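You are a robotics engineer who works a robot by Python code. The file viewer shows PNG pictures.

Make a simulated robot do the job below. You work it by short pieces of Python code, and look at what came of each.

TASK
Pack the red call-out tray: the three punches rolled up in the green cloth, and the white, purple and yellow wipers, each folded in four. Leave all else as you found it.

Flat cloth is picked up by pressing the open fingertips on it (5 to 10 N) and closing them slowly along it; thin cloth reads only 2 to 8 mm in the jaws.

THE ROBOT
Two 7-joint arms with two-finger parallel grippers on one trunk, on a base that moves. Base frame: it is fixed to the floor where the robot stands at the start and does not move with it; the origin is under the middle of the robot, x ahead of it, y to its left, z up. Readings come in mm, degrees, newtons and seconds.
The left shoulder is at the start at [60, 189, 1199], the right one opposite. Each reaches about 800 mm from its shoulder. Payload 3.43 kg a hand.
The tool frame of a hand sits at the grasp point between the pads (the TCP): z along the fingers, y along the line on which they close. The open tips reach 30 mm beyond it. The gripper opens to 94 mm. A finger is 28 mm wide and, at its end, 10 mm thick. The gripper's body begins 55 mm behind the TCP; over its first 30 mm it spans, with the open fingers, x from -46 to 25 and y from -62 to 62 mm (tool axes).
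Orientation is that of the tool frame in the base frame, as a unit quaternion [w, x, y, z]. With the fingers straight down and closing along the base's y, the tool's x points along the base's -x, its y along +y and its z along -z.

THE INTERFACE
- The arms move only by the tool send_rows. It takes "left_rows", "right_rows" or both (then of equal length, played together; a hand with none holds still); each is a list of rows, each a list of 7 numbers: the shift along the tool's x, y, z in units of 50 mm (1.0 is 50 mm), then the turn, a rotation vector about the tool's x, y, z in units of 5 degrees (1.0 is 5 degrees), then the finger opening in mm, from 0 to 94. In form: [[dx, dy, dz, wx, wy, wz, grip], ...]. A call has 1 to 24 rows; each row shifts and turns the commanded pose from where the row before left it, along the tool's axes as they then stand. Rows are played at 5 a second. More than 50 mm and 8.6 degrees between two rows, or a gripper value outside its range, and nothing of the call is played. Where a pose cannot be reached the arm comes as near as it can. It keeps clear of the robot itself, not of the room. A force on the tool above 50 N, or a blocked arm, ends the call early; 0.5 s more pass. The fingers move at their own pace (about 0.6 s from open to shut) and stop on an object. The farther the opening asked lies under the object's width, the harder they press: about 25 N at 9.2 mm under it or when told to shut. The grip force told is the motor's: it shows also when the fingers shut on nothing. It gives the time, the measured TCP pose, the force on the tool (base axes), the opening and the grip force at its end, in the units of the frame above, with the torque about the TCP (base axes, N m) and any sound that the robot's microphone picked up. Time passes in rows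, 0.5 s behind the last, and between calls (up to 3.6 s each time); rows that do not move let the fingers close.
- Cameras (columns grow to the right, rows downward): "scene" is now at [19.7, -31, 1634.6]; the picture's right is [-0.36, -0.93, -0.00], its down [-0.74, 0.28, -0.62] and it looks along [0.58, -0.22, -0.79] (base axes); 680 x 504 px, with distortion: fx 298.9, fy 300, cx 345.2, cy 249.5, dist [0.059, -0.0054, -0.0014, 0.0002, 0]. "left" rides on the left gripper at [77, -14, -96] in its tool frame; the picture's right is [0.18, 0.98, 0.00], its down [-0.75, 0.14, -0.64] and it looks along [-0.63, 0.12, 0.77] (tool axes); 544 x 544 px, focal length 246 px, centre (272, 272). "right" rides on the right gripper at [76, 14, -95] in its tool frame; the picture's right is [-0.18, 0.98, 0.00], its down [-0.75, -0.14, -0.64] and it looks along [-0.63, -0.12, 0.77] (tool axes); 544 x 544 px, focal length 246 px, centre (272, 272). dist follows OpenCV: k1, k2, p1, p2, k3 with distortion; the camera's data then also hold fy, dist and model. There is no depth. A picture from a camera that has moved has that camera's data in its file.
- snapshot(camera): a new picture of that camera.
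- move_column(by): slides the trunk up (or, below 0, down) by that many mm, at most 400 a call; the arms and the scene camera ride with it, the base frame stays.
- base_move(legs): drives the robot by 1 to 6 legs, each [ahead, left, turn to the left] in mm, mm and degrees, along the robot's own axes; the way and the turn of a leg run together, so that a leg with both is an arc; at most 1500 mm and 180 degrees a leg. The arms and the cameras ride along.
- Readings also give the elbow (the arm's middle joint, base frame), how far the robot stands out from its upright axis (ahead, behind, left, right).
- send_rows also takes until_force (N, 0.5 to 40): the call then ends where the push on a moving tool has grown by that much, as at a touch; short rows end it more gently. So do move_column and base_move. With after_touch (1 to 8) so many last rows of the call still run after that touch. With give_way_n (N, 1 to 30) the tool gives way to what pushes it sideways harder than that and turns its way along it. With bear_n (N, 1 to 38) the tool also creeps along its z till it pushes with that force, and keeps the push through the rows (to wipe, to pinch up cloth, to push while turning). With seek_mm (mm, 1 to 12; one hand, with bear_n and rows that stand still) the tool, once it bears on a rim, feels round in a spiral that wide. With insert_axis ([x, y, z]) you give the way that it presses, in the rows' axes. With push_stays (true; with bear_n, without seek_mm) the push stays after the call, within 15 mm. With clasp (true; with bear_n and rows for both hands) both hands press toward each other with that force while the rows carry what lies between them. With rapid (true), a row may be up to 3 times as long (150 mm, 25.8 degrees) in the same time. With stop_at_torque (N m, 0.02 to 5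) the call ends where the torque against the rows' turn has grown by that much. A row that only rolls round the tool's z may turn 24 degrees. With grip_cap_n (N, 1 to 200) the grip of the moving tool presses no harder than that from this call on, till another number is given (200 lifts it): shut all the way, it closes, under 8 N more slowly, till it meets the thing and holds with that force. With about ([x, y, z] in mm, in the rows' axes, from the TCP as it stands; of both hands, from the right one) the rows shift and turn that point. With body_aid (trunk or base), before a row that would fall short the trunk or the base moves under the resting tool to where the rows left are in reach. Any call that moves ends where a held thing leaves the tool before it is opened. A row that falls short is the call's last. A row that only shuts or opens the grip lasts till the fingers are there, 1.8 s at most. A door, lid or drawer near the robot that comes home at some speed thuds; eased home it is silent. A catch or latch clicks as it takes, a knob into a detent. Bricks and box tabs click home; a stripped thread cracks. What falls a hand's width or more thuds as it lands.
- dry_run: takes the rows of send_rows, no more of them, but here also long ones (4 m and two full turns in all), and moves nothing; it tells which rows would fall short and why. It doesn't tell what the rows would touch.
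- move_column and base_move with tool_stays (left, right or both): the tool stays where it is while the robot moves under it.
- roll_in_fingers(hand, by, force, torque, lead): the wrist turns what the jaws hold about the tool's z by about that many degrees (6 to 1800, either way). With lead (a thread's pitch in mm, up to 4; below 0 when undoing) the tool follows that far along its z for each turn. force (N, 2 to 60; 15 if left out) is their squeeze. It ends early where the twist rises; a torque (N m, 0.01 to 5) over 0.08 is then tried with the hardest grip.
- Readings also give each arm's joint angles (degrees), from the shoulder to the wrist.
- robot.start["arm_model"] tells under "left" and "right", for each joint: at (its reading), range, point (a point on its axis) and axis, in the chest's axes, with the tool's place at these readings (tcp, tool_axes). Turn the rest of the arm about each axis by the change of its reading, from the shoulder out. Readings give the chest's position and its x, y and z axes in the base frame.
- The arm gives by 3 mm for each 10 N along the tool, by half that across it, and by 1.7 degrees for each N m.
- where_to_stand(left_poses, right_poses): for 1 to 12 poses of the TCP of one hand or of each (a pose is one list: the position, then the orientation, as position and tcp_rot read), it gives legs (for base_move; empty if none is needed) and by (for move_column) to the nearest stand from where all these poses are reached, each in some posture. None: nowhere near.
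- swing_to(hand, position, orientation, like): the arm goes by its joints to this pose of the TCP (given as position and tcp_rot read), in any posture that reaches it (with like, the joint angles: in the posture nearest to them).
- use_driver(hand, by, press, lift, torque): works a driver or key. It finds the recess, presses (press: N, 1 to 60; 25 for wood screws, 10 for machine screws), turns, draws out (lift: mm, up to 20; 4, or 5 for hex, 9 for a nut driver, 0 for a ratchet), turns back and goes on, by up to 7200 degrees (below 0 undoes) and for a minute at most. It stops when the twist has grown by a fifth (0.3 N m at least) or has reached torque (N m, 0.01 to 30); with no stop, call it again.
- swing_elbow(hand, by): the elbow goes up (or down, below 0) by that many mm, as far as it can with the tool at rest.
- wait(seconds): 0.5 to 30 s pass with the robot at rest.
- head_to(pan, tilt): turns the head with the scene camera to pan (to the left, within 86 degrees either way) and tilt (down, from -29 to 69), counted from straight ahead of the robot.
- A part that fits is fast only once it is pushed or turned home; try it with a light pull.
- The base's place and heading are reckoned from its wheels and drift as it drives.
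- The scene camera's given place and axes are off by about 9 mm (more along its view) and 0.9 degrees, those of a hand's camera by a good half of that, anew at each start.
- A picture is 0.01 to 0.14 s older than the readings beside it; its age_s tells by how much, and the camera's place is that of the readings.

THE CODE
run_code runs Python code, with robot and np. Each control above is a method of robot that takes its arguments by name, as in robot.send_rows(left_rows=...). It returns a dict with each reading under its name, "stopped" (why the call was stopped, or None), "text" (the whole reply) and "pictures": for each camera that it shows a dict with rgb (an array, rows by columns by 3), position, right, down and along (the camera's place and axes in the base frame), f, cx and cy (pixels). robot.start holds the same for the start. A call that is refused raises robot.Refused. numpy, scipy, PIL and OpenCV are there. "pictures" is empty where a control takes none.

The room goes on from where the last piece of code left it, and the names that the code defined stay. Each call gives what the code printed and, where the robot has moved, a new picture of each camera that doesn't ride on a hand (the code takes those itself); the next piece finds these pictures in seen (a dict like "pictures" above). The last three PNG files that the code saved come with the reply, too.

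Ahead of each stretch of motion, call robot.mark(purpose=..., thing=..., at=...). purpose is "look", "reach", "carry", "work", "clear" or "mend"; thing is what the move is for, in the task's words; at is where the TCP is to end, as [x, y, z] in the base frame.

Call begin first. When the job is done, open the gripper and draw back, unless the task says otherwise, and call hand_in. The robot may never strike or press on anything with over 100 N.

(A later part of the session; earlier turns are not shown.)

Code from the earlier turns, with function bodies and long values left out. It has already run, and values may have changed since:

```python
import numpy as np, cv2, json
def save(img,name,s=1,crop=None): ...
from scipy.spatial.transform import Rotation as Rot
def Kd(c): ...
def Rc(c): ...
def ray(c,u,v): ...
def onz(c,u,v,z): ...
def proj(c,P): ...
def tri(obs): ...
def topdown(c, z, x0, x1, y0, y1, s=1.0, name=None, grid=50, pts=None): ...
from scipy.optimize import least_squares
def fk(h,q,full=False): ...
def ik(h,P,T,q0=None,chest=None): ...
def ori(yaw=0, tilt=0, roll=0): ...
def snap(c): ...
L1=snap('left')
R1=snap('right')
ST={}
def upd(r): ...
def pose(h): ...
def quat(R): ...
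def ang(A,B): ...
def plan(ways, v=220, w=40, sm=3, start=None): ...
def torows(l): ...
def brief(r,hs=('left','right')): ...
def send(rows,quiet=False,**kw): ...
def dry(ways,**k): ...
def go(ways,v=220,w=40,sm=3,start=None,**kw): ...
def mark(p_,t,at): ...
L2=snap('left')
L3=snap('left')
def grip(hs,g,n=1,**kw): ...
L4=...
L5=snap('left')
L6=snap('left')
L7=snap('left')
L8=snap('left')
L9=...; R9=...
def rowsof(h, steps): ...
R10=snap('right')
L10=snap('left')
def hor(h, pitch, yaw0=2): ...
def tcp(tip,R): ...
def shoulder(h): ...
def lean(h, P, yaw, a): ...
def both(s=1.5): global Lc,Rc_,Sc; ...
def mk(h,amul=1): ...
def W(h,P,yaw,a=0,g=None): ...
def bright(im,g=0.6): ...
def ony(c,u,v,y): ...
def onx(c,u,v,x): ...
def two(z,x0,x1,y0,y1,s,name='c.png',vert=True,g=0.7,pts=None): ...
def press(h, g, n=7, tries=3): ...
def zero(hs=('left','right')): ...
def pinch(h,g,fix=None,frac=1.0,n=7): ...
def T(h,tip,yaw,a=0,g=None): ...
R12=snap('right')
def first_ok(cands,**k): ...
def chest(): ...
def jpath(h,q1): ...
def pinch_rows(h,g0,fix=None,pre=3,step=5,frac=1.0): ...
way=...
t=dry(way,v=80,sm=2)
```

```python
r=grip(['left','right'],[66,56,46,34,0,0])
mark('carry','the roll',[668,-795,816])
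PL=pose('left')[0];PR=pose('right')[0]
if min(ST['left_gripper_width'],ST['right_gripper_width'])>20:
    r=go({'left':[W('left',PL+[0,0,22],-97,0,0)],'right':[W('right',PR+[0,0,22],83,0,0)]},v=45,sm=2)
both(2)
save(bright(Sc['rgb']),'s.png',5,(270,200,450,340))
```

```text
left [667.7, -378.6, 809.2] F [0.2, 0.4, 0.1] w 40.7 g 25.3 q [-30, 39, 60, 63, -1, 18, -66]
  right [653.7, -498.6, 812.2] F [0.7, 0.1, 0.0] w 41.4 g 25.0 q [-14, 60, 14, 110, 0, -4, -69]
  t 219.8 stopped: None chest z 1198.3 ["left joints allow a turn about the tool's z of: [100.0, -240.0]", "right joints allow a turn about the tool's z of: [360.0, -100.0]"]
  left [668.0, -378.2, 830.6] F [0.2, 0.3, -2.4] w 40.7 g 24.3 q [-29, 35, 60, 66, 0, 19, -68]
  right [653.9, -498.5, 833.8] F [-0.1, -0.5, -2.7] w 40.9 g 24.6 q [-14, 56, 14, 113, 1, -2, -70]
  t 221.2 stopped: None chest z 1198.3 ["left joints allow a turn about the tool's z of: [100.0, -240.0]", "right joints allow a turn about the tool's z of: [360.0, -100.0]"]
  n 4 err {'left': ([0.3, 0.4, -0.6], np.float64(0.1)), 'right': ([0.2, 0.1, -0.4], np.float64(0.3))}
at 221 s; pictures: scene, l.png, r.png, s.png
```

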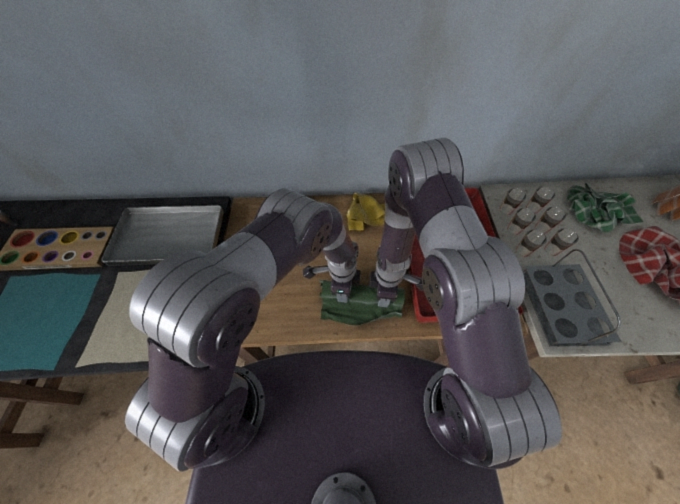

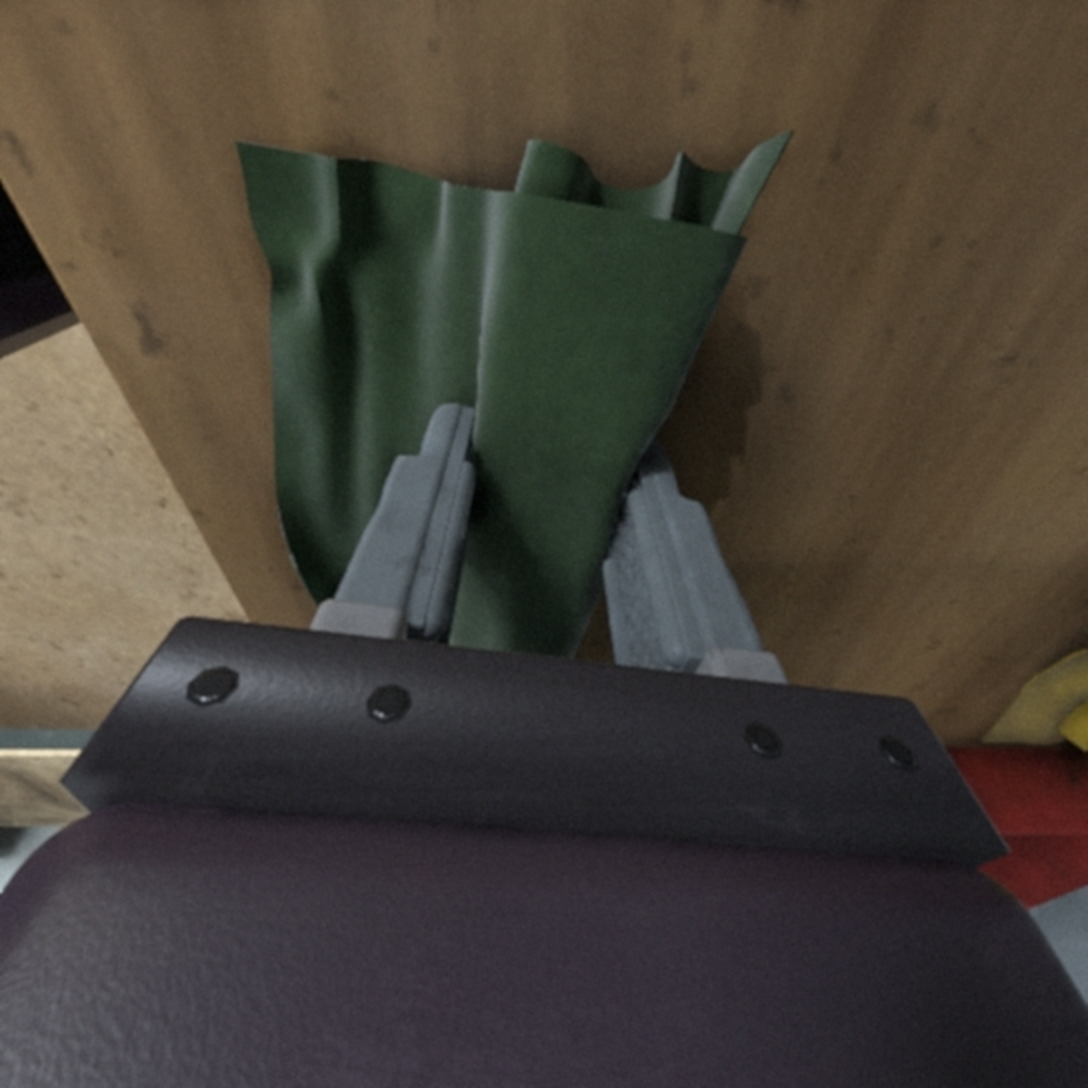

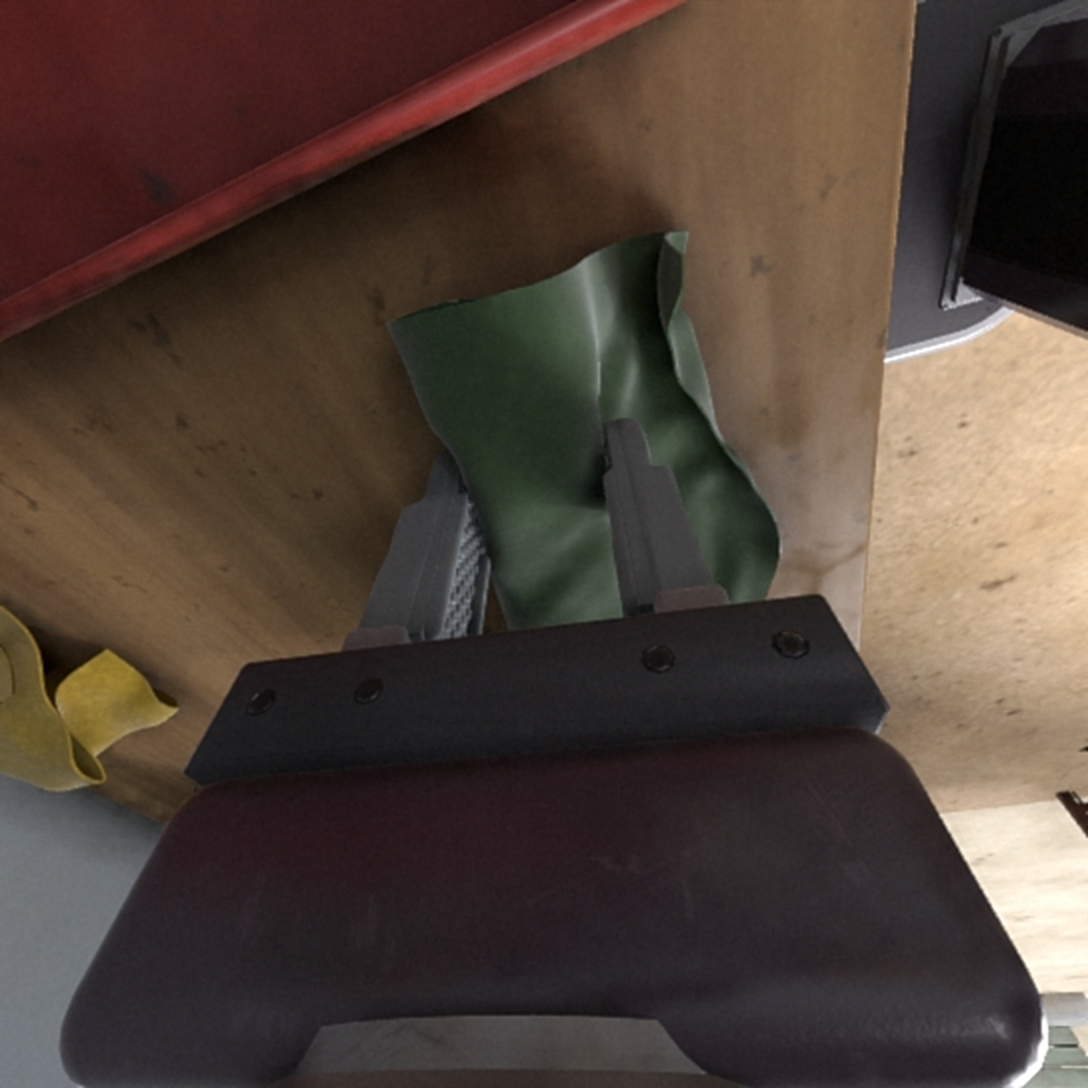

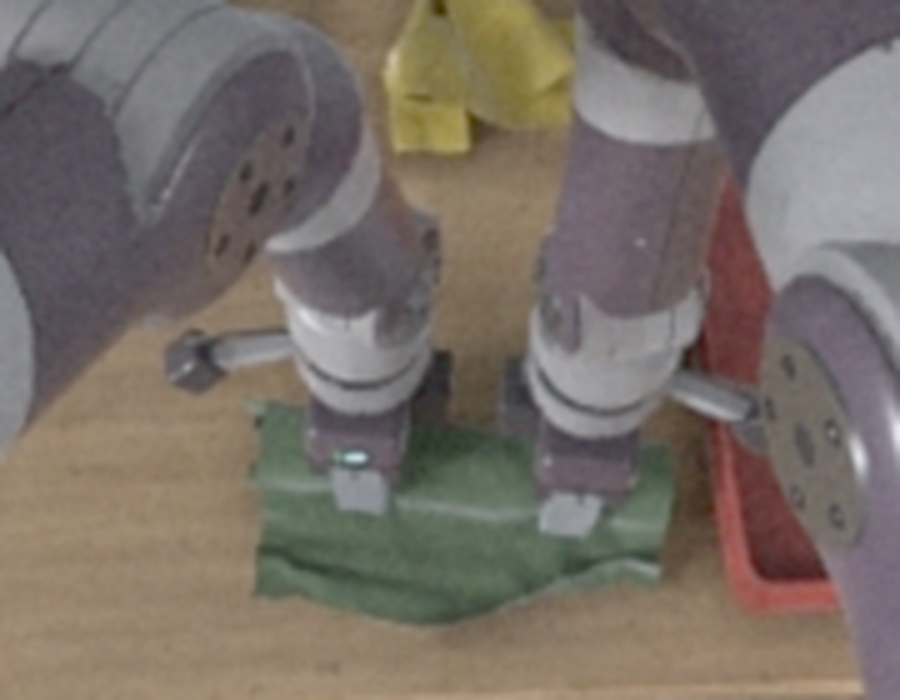

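```python
def pairway(wps,g=None):
    # wps: (midpoint xyz, extra yaw); rigid motion of both tools from their present poses
    Ps={h:pose(h) for h in('left','right')};M=(Ps['left'][0]+Ps['right'][0])/2
    out={h:[] for h in Ps}
    for m,a in wps:
        Z=Rot.from_euler('z',a,degrees=True).as_matrix()
        for h in Ps: out[h].append((np.array(m,float)+Z@(Ps[h][0]-M),Z@Ps[h][1],g))
    return out
def mid(): return (pose('left')[0]+pose('right')[0])/2
M=mid();print(M)
way=pairway([([M[0]+10,M[1],890],2),([705,M[1]-15,948],7),([718,-542,952],9.4)],0)
t=dry(way,v=110)
if 'short' not in t:
    r=go(way,v=110)
    if min(ST['left_gripper_width'],ST['right_gripper_width'])>20:
        r=upd(robot.base_move(legs=[[0,-200,0]]));brief(r);print(ST['robot x, y, heading'])
    both(2)
    save(bright(Sc['rgb']),'s.png',5,(310,180,490,340))
```

```text
[ 660.95 -438.35  832.2 ]
13 rows: every row is in reach
  left [715.2, -481.4, 950.7] F [2.2, 0.3, -2.7] w 40.5 g 24.5 q [-38, 34, 44, 59, 0, 43, -50]
  right [719.2, -602.5, 955.0] F [-2.0, -0.9, -2.4] w 40.9 g 25.1 q [4, 41, 6, 112, 0, 21, -96]
  t 224.4 stopped: None chest z 1198.6 ["left joints allow a turn about the tool's z of: [120.0, -220.0]", "right joints allow a turn about the tool's z of: [270.0, -70.0]"]
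  n 13 err {'left': ([0.1, 0.1, 0.3], np.float64(0.3)), 'right': ([-1.7, -0.0, 1.4], np.float64(0.2))}
  left [712.8, -684.0, 950.3] F [2.0, 0.1, -3.1] w 40.5 g 24.2 q [-38, 34, 44, 59, 0, 43, -50]
  right [717.1, -805.1, 953.9] F [-1.7, -0.9, -1.9] w 40.9 g 25.0 q [4, 41, 6, 113, 0, 20, -96]
  t 231.4 stopped: None chest z 1198.7 []
[282.4, -583.8, 0.1]
at 231 s; pictures: scene, l.png, r.png, s.png
```

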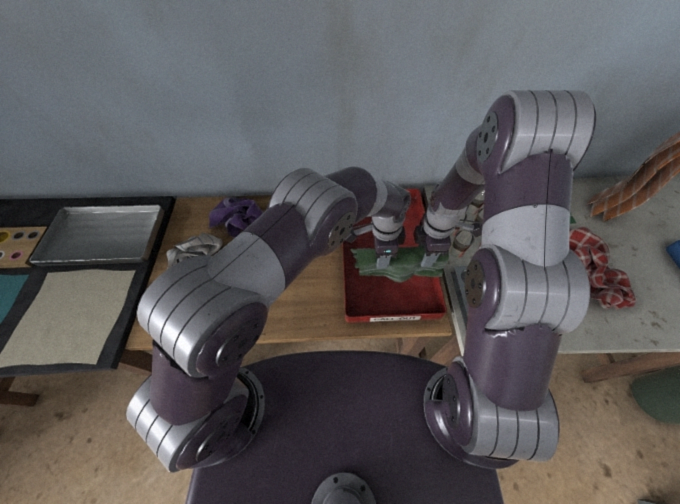

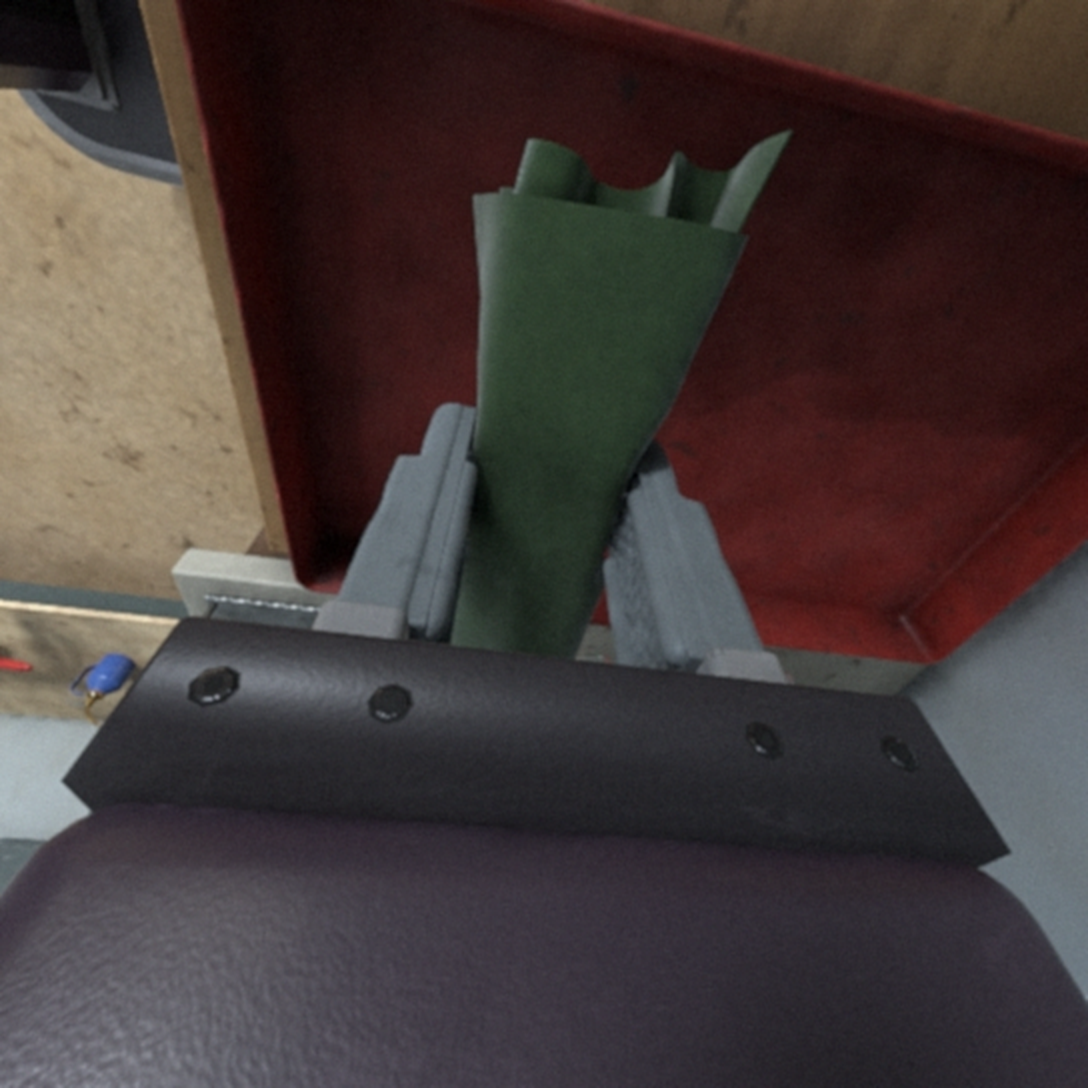

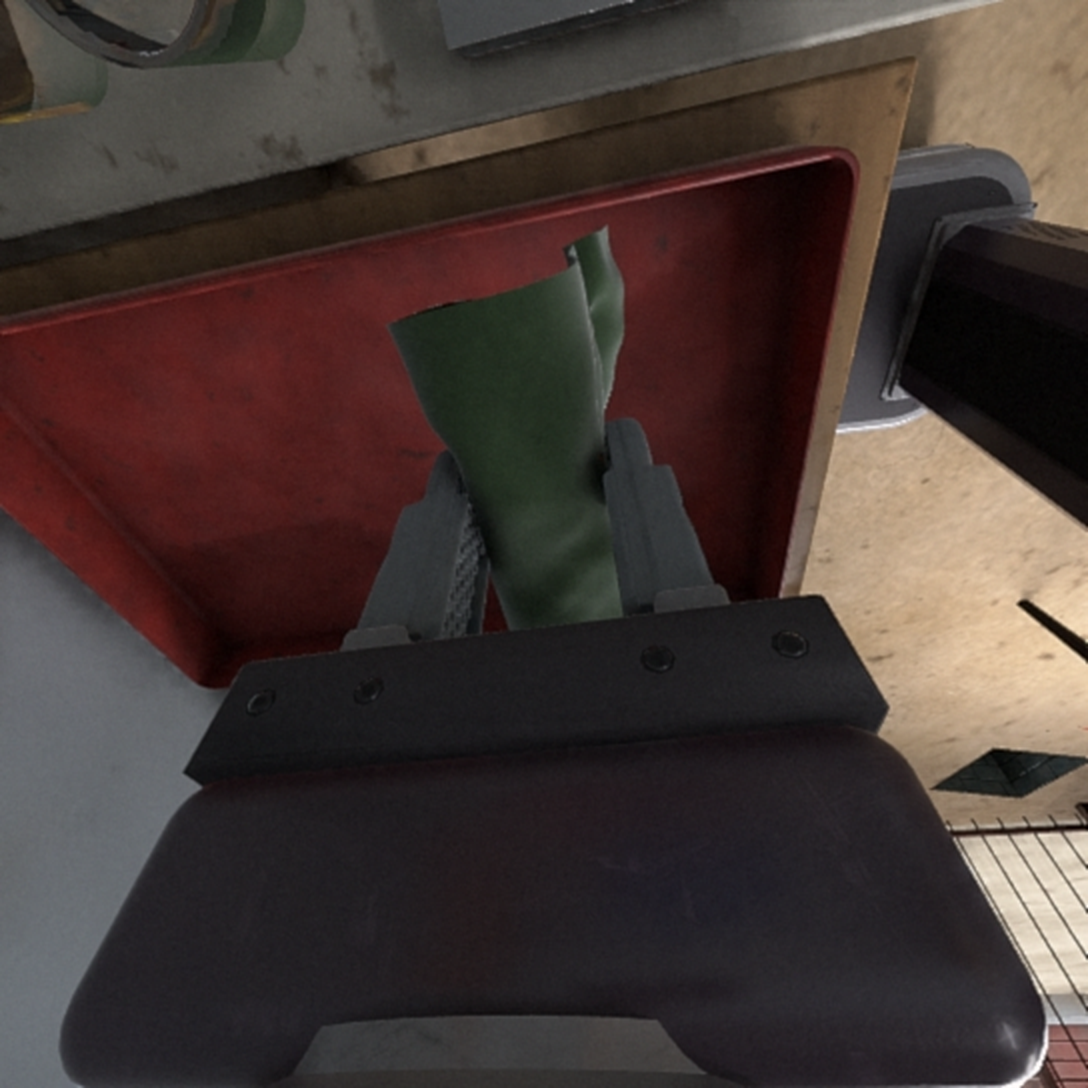

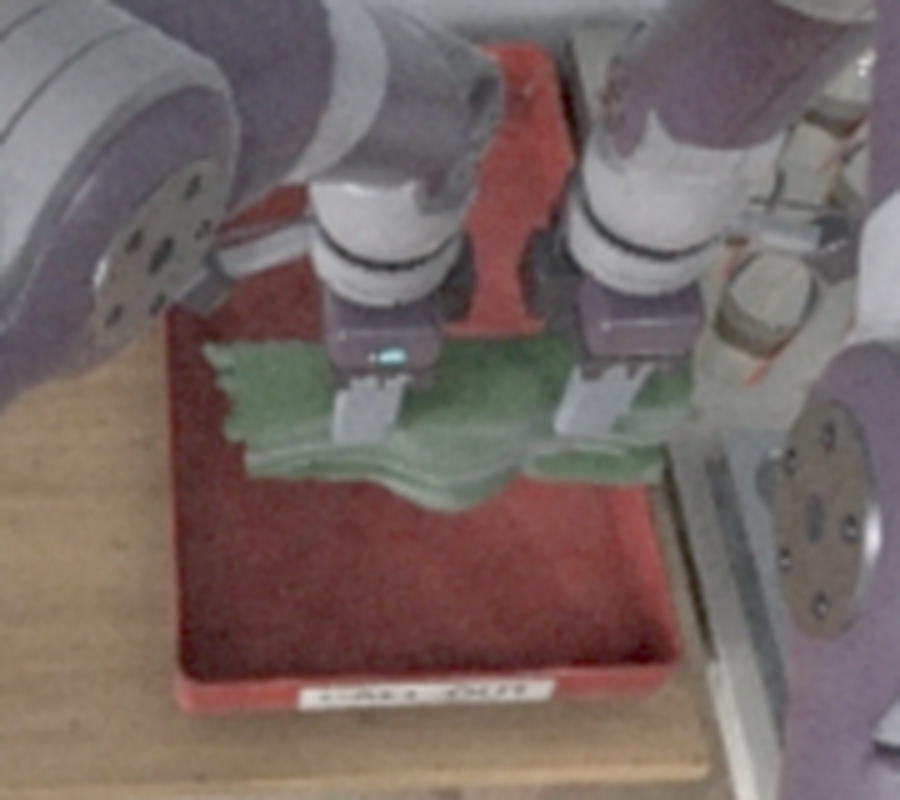

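```python
for z in (820,828):
    print(z,'left rim',[onz(Lc,u/2,v/2,z).round() for u,v in [(600,12),(800,68),(1080,142)]],'near',[onz(Lc,u/2,v/2,z).round() for u,v in [(185,10),(298,575)]])
    print(z,'right rim',[onz(Rc_,u/2,v/2,z).round() for u,v in [(800,155),(600,195),(300,262)]],'near',[onz(Rc_,u/2,v/2,z).round() for u,v in [(856,200),(785,590)]])
print('roll ends',onz(Lc,790/2,132/2,935).round(),onz(Lc,535/2,140/2,928).round(),onz(Rc_,390/2,325/2,935).round(),onz(Rc_,578/2,265/2,932).round())
print('tail corner R',tri([(Rc_,606/2,228/2),(Sc,310+660/5,180+482/5)]))
print(tri([(Rc_,848/2,157/2),(Lc,305/2,586/2)]))
```

```text
820 left rim [array([ 707., -576.,  820.]), array([ 775., -574.,  820.]), array([ 882., -569.,  820.])] near [array([ 580., -605.,  820.]), array([ 593., -851.,  820.])]
820 right rim [array([ 614., -862.,  820.]), array([ 687., -861.,  820.]), array([ 811., -855.,  820.])] near [array([ 590., -845.,  820.]), array([ 581., -631.,  820.])]
828 left rim [array([ 707., -578.,  828.]), array([ 772., -575.,  828.]), array([ 875., -570.,  828.])] near [array([ 585., -605.,  828.]), array([ 597., -842.,  828.])]
828 right rim [array([ 617., -863.,  828.]), array([ 688., -861.,  828.]), array([ 807., -856.,  828.])] near [array([ 594., -847.,  828.]), array([ 586., -640.,  828.])]
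roll ends [ 737. -599.  935.] [ 695. -610.  928.] [ 744. -854.  935.] [ 702. -859.  932.]
tail corner R (array([ 687.4, -859.7,  870.6]), [4.1, 4.1])
(array([ 596.8, -859.4,  820.6]), [0.1, 0.1])
at 231 s; pictures: none, as the robot has not moved
```

```python
way=pairway([([778,-731,900],0),([768,-731,866],0),([700,-733,840],0),([647,-735,829],0),([660,-734.5,820],0)],0)
t=dry(way,v=[130,90,90,80,40])
if 'short' not in t:
    mark('carry','the roll',[661,-795,817])
    r=go(way,v=[130,90,90,80,40])
    both(2)
    save(bright(Sc['rgb']),'s.png',5,(310,180,490,340))
```

```text
17 rows: every row is in reach
  left [658.1, -673.2, 818.5] F [0.0, 0.0, -2.7] w 40.0 g 23.8 q [-41, 46, 51, 58, 0, 25, -46]
  right [661.7, -794.6, 822.5] F [0.4, -0.2, -1.9] w 40.7 g 23.6 q [3, 56, 18, 109, -3, -3, -93]
  t 235.5 stopped: None chest z 1198.5 ["left joints allow a turn about the tool's z of: [120.0, -210.0]", "right joints allow a turn about the tool's z of: [360.0, -240.0]"]
  n 17 err {'left': ([0.3, 0.8, 0.3], np.float64(0.1)), 'right': ([-0.4, 0.5, 0.7], np.float64(0.3))}
at 236 s; pictures: scene, l.png, r.png, s.png
```

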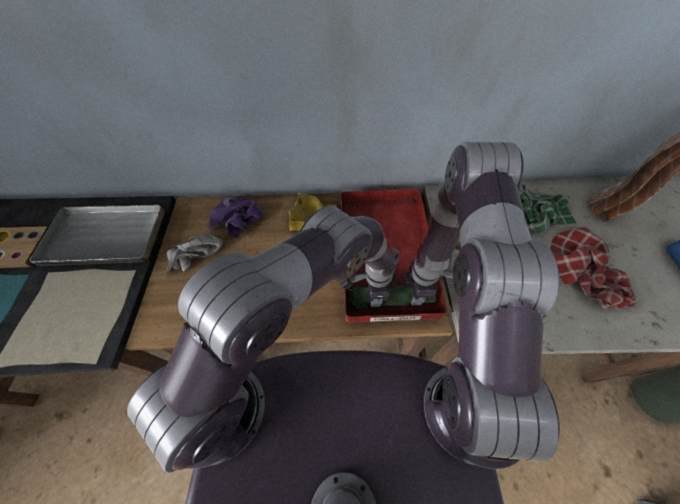

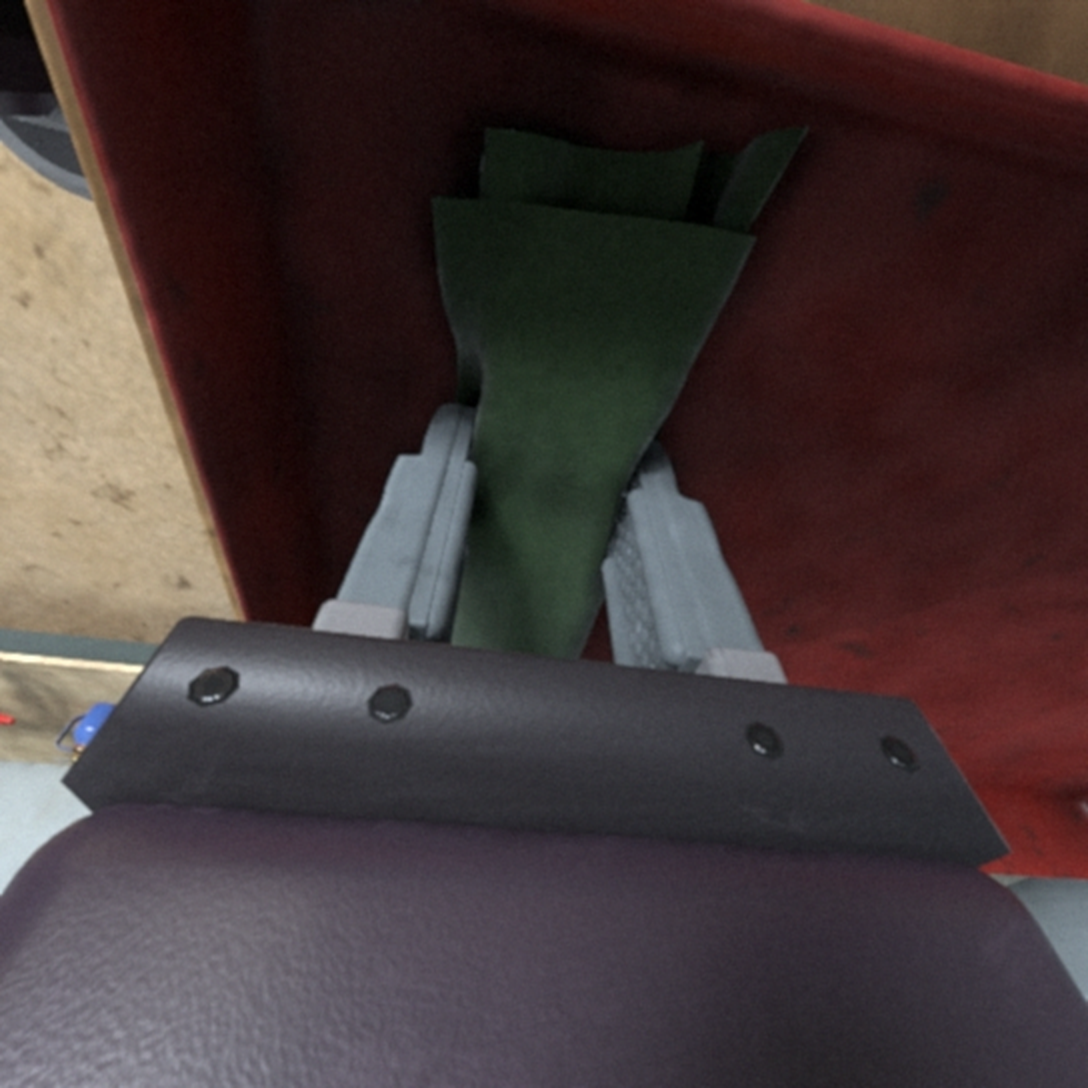

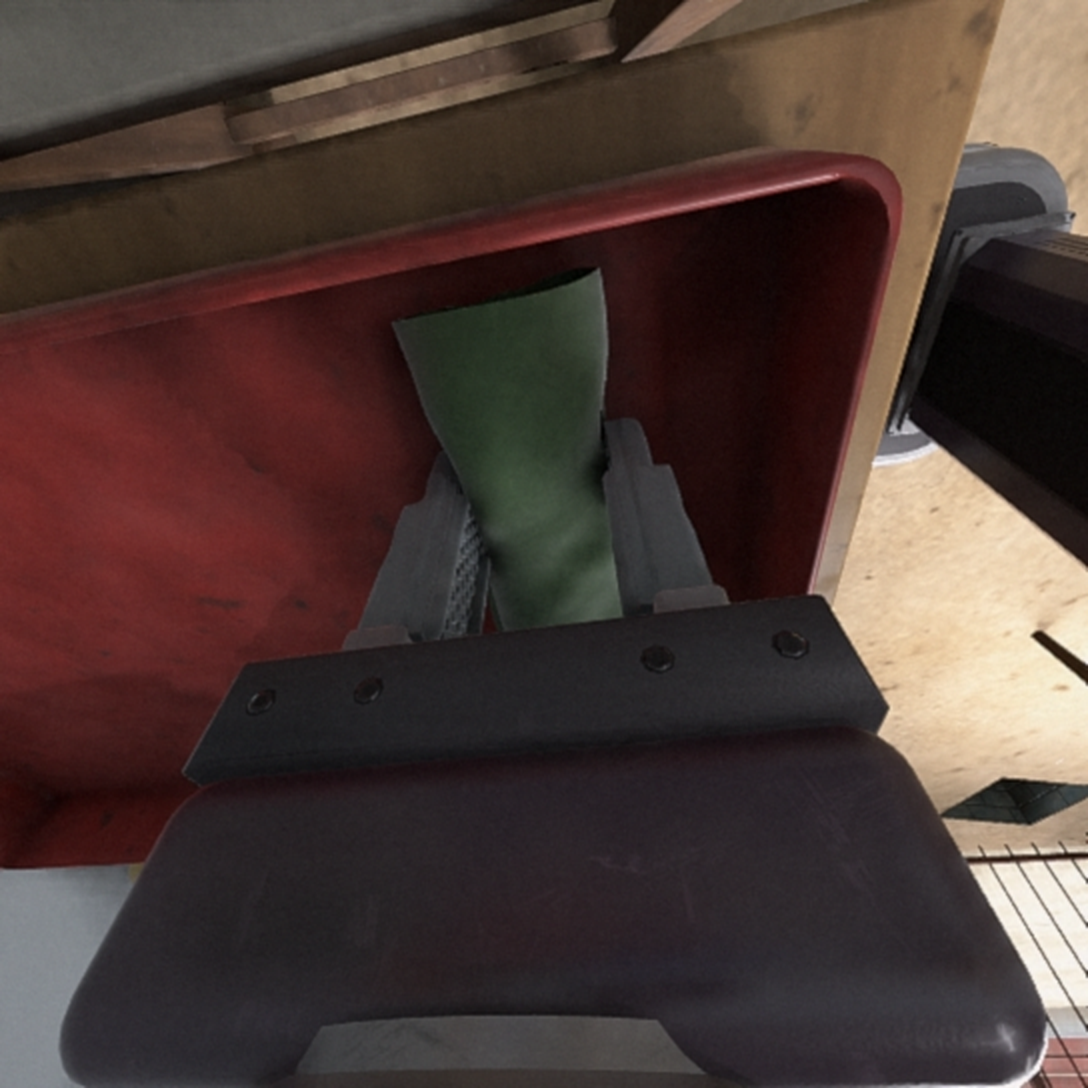

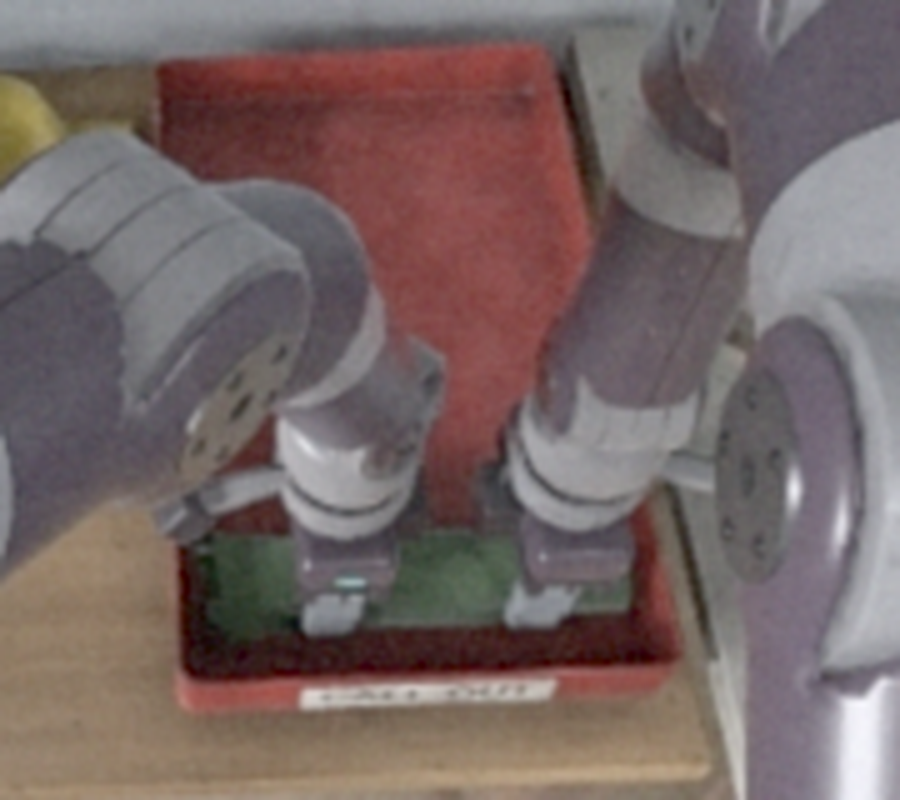

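```python
M=mid()
way=pairway([([M[0]-7,M[1],M[2]-3],0),([M[0]-8,M[1],M[2]-10],0)],0)
r=go(way,v=20,sm=1,until_force=2.2)
mark('clear','the roll',[652,-795,900])
r=grip(['left','right'],[48,58])
M=mid()
r=go(pairway([([M[0],M[1],M[2]+30],0),([M[0]+5,M[1],905],0)],60),v=[80,150],sm=2)
both(2)
save(bright(Sc['rgb']),'s.png',5,(310,180,490,340))
```

```text
left [652.2, -673.1, 817.0] F [0.2, 0.1, -2.3] w 40.0 g 23.5 q [-42, 46, 51, 59, 0, 24, -46]
  right [656.6, -794.6, 820.8] F [-0.6, -0.5, -2.8] w 40.5 g 23.3 q [3, 55, 19, 109, -2, -4, -94]
  t 237.3 stopped: stopped in row 3 (left hand): the force on the tool changed by as much as was asked; the commanded pose now lies on the row's line, as far along as the tool got chest z 1198.5 ["left joints allow a turn about the tool's z of: [120.0, -210.0]", "right joints allow a turn about the tool's z of: [360.0, -240.0]", "stopped in row 3 (left hand): the force on the tool changed by as much as was asked; the commanded pose now lies on the row's line, as far along as the tool got"]
  n 4 err {'left': ([2.1, 0.1, 8.5], np.float64(0.0)), 'right': ([2.9, 0.0, 8.3], np.float64(0.1))}
  left [651.1, -672.6, 817.2] F [0.2, 0.2, 0.2] w 58.1 g 0.1 q [-42, 46, 52, 59, 0, 24, -46]
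  right [655.6, -793.6, 820.9] F [0.1, -0.1, 0.1] w 57.9 g 0.1 q [2, 55, 19, 110, 3, -4, -99]
  t 239.4 stopped: None chest z 1198.5 ["left joints allow a turn about the tool's z of: [120.0, -210.0]", "right joints allow a turn about the tool's z of: [360.0, -240.0]"]
  left [655.8, -671.7, 903.3] F [-0.2, 0.1, 0.1] w 61.2 g 0.1 q [-41, 31, 50, 68, 0, 31, -46]
  right [659.8, -793.5, 907.0] F [0.4, -0.1, -0.2] w 60.7 g 0.1 q [2, 42, 13, 120, -1, 5, -94]
  t 240.9 stopped: None chest z 1198.5 ["left joints allow a turn about the tool's z of: [120.0, -210.0]", "right joints allow a turn about the tool's z of: [270.0, -80.0]"]
  n 5 err {'left': ([-0.3, 0.9, 0.1], np.float64(0.2)), 'right': ([-0.8, 0.1, 0.1], np.float64(0.4))}
at 241 s; pictures: scene, l.png, r.png, s.png
```

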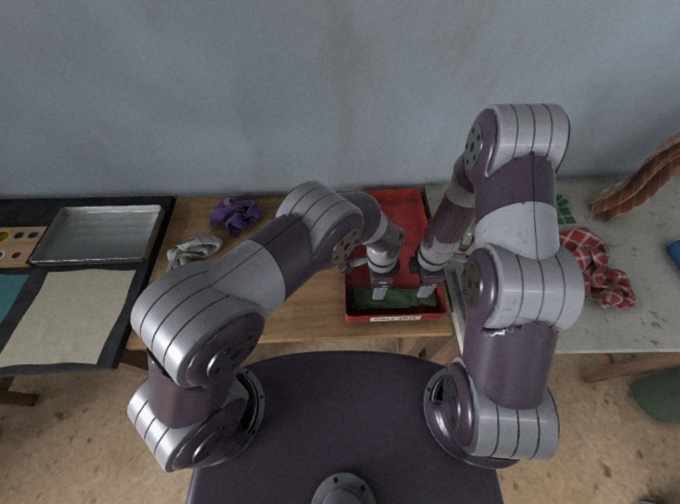

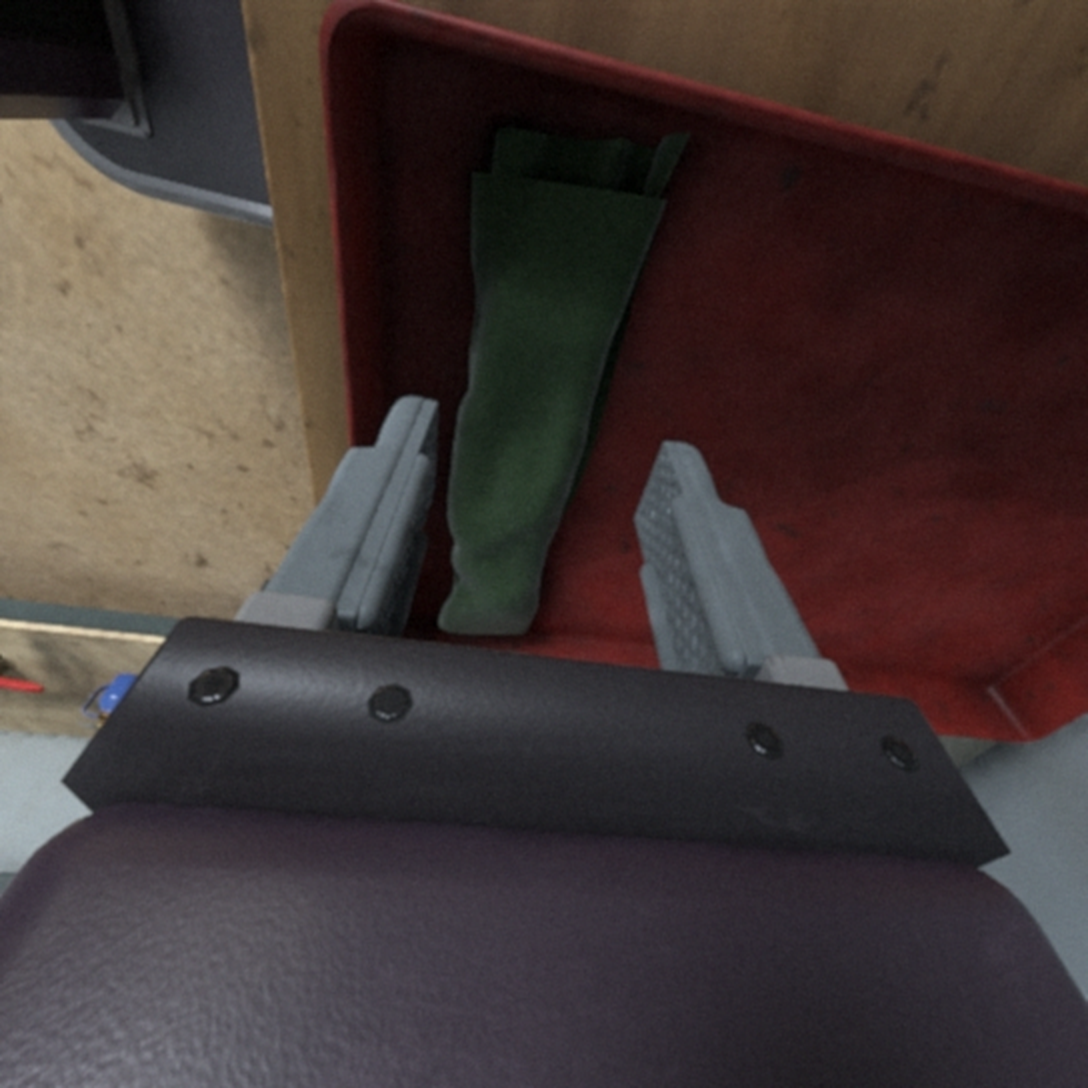

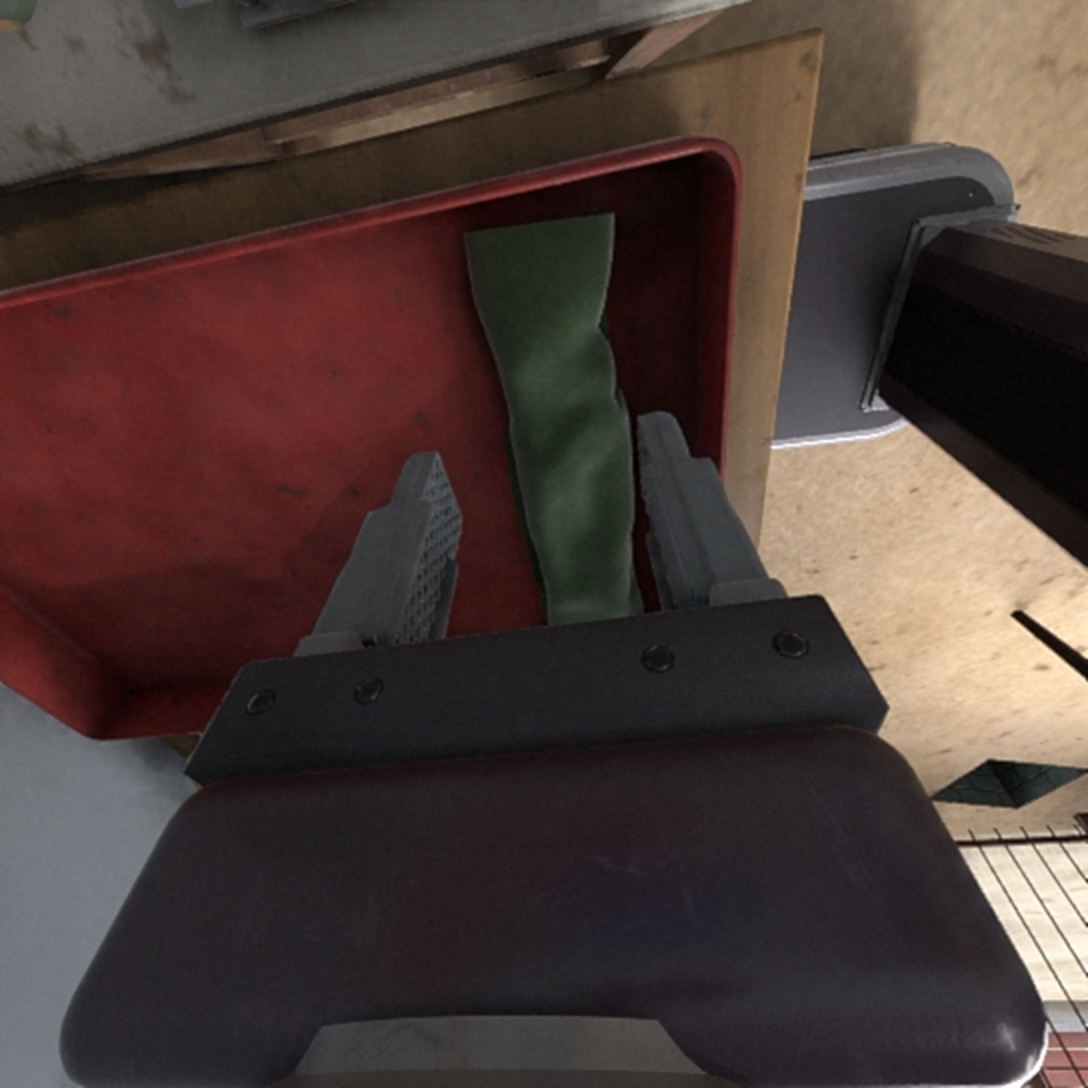

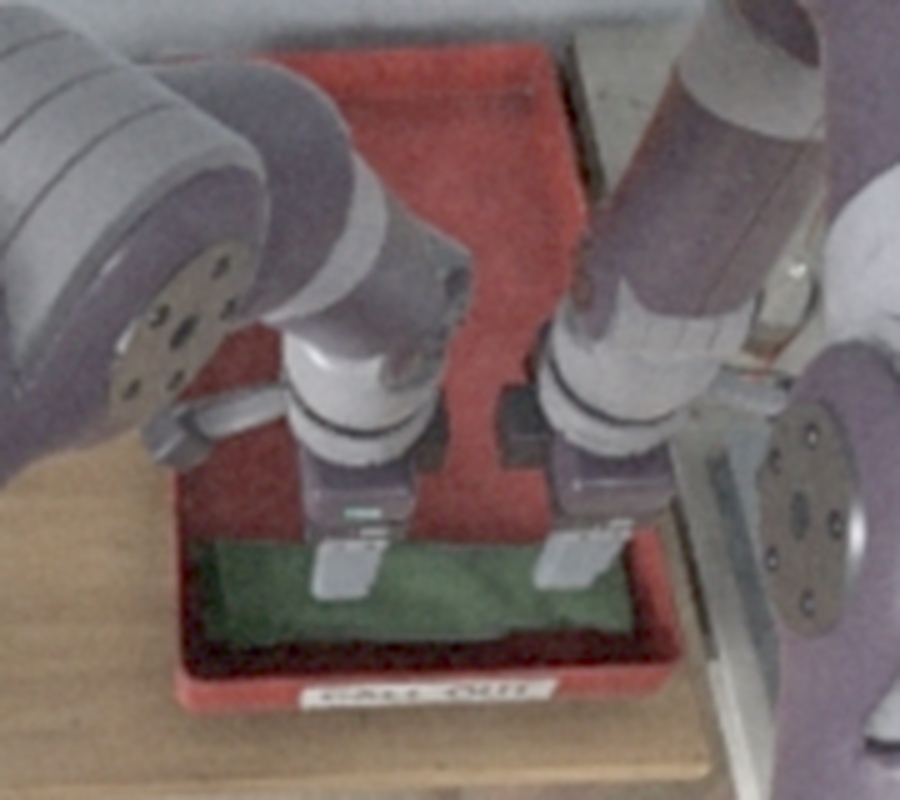

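```python
views=[('L',v) for v in (L1,L2,L3,L4,L5,L6,L7,L8,L9,L10)]+[('R',v) for v in (R1,R9,R10,R12)]
X0,X1,Y0,Y1=520,1080,-600,20
def woodmask(im):
    f=cv2.GaussianBlur(im,(0,0),2).astype(float)+1;r_,g_,b_=f[...,0],f[...,1],f[...,2]
    m=(r_/g_>1.12)&(r_/g_<1.55)&(g_/b_>1.18)&(g_/b_<1.9)&(r_>45)
    return cv2.morphologyEx(m.astype(np.uint8),cv2.MORPH_CLOSE,np.ones((9,9),np.uint8))
rect=[]
for k,c in views:
    im=topdown(c,779,X0,X1,Y0,Y1,1,None,0);g=np.log(im.astype(np.float32).mean(2)+5)
    m=woodmask(im);xs=X1-np.arange(X1-X0)-.5;ys=Y1-np.arange(Y1-Y0)-.5
    d=np.hypot(xs[:,None]-c['position'][0],ys[None]-c['position'][1]);m[d>1.5*(c['position'][2]-779)]=0
    rect.append((cv2.GaussianBlur(g,(0,0),1.2)-cv2.GaussianBlur(g,(0,0),6),m))
MM=[];hw=18;sr=16
for i in range(len(views)):
  for j in range(i+1,len(views)):
    a,ma=rect[i];b,mb=rect[j];ok=cv2.erode(ma&mb,np.ones((2*hw+13,2*hw+13),np.uint8));loc=[]
    for y in range(hw+sr,a.shape[0]-hw-sr,14):
      for x in range(hw+sr,a.shape[1]-hw-sr,14):
        if not ok[y,x]:continue
        res=cv2.matchTemplate(b[y-hw-sr:y+hw+sr+1,x-hw-sr:x+hw+sr+1],a[y-hw:y+hw+1,x-hw:x+hw+1],cv2.TM_CCOEFF_NORMED)
        _,mx,_,(u,v)=cv2.minMaxLoc(res);r2=res.copy();r2[max(0,v-4):v+5,max(0,u-4):u+5]=0
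        if mx>0.7 and r2.max()<mx-0.2 and 0<u<2*sr and 0<v<2*sr:
            A=[X1-y-.5,Y1-x-.5,779];B=[X1-(y+v-sr)-.5,Y1-(x+u-sr)-.5,779]
            loc.append((i,j,proj(views[i][1],A)[0],proj(views[j][1],B)[0]))
    MM+=loc[::max(1,len(loc)//12)]
print(len(MM),sorted(set((m[0],m[1]) for m in MM)))
def fix(c,d):
    R=Rc(c);R2=Rot.from_rotvec(np.radians(d[3:6])).as_matrix().T@R
    return dict(c,position=np.array(c['position'])+R.T@d[:3],right=R2[0],down=R2[1],along=R2[2])
def resid(x,pr=True):
    cs=[fix(c,x[0:6] if k=='L' else x[6:12]) for k,c in views];out=[]
    for i,j,a,b in MM:
        A=onz(cs[i],*a,779 if views[i][0]=='L' else 781.5);B=onz(cs[j],*b,779 if views[j][0]=='L' else 781.5);out+=list((A-B)[:2]/2)
    return np.r_[out,(x/np.tile([3,3,3,.35,.35,.35],2)*2 if pr else [])]
print('before',np.sqrt(np.mean(resid(np.zeros(12),False)**2))*2)
sol=least_squares(resid,np.zeros(12),loss='soft_l1');print(sol.x.round(2),np.sqrt(np.mean(resid(sol.x,False)**2))*2)
```

```text
28 [(0, 1), (0, 2), (0, 4), (1, 2), (4, 6), (4, 8), (8, 9)]
before 2.3955694907387124
[ 0.72  2.48  3.27 -0.26 -0.17 -0.16  0.    0.    0.    0.    0.    0.  ] 1.018232323186038
at 241 s; pictures: none, as the robot has not moved
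```

```python
LOG=[]
def snap(c):
    p_=robot.snapshot(camera=c)['pictures'][c];LOG.append((c,p_,tuple(ST['robot x, y, heading'])));return p_
mark('reach','white wiper',[745,-40,830])
r=upd(robot.base_move(legs=[[20,255,0]]));brief(r);print(ST['robot x, y, heading'])
way={'left':[W('left',[720,-250,930],-45,0,70),W('left',[765,-75,905],0,0,80)],
     'right':[W('right',[735,-450,925],92,0,60),W('right',[800,-270,925],85,0,80)]}
t=dry(way)
if 'short' not in t:
    r=go(way);both(2)
    save(bright(Sc['rgb']),'s.png',5,(220,170,440,340))
```

```text
left [674.6, -424.0, 903.2] F [0.0, 0.0, 0.1] w 61.2 g 0.1 q [-41, 31, 50, 68, 0, 31, -46]
  right [678.2, -545.1, 906.7] F [0.4, -0.2, 0.5] w 60.7 g 0.0 q [3, 42, 13, 120, -1, 5, -94]
  t 242.8 stopped: None chest z 1198.5 []
[301.0, -335.2, -0.6]
13 rows: every row is in reach
  left [765.3, -73.9, 904.2] F [1.6, -0.6, 1.4] w 81.2 g 0.1 q [11, 30, 50, 71, 0, 29, -11]
  right [799.7, -268.7, 924.8] F [0.0, -0.2, -0.1] w 79.0 g 0.1 q [-31, 64, -2, 76, 0, 42, -54]
  t 246.8 stopped: None chest z 1198.7 ["left joints allow a turn about the tool's z of: [160.0, -180.0]", "right joints allow a turn about the tool's z of: [220.0, -110.0]"]
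  n 13 err {'left': ([0.3, 1.1, -0.8], np.float64(0.3)), 'right': ([-0.3, 1.3, -0.2], np.float64(0.2))}
at 247 s; pictures: scene, l.png, r.png, s.png
```

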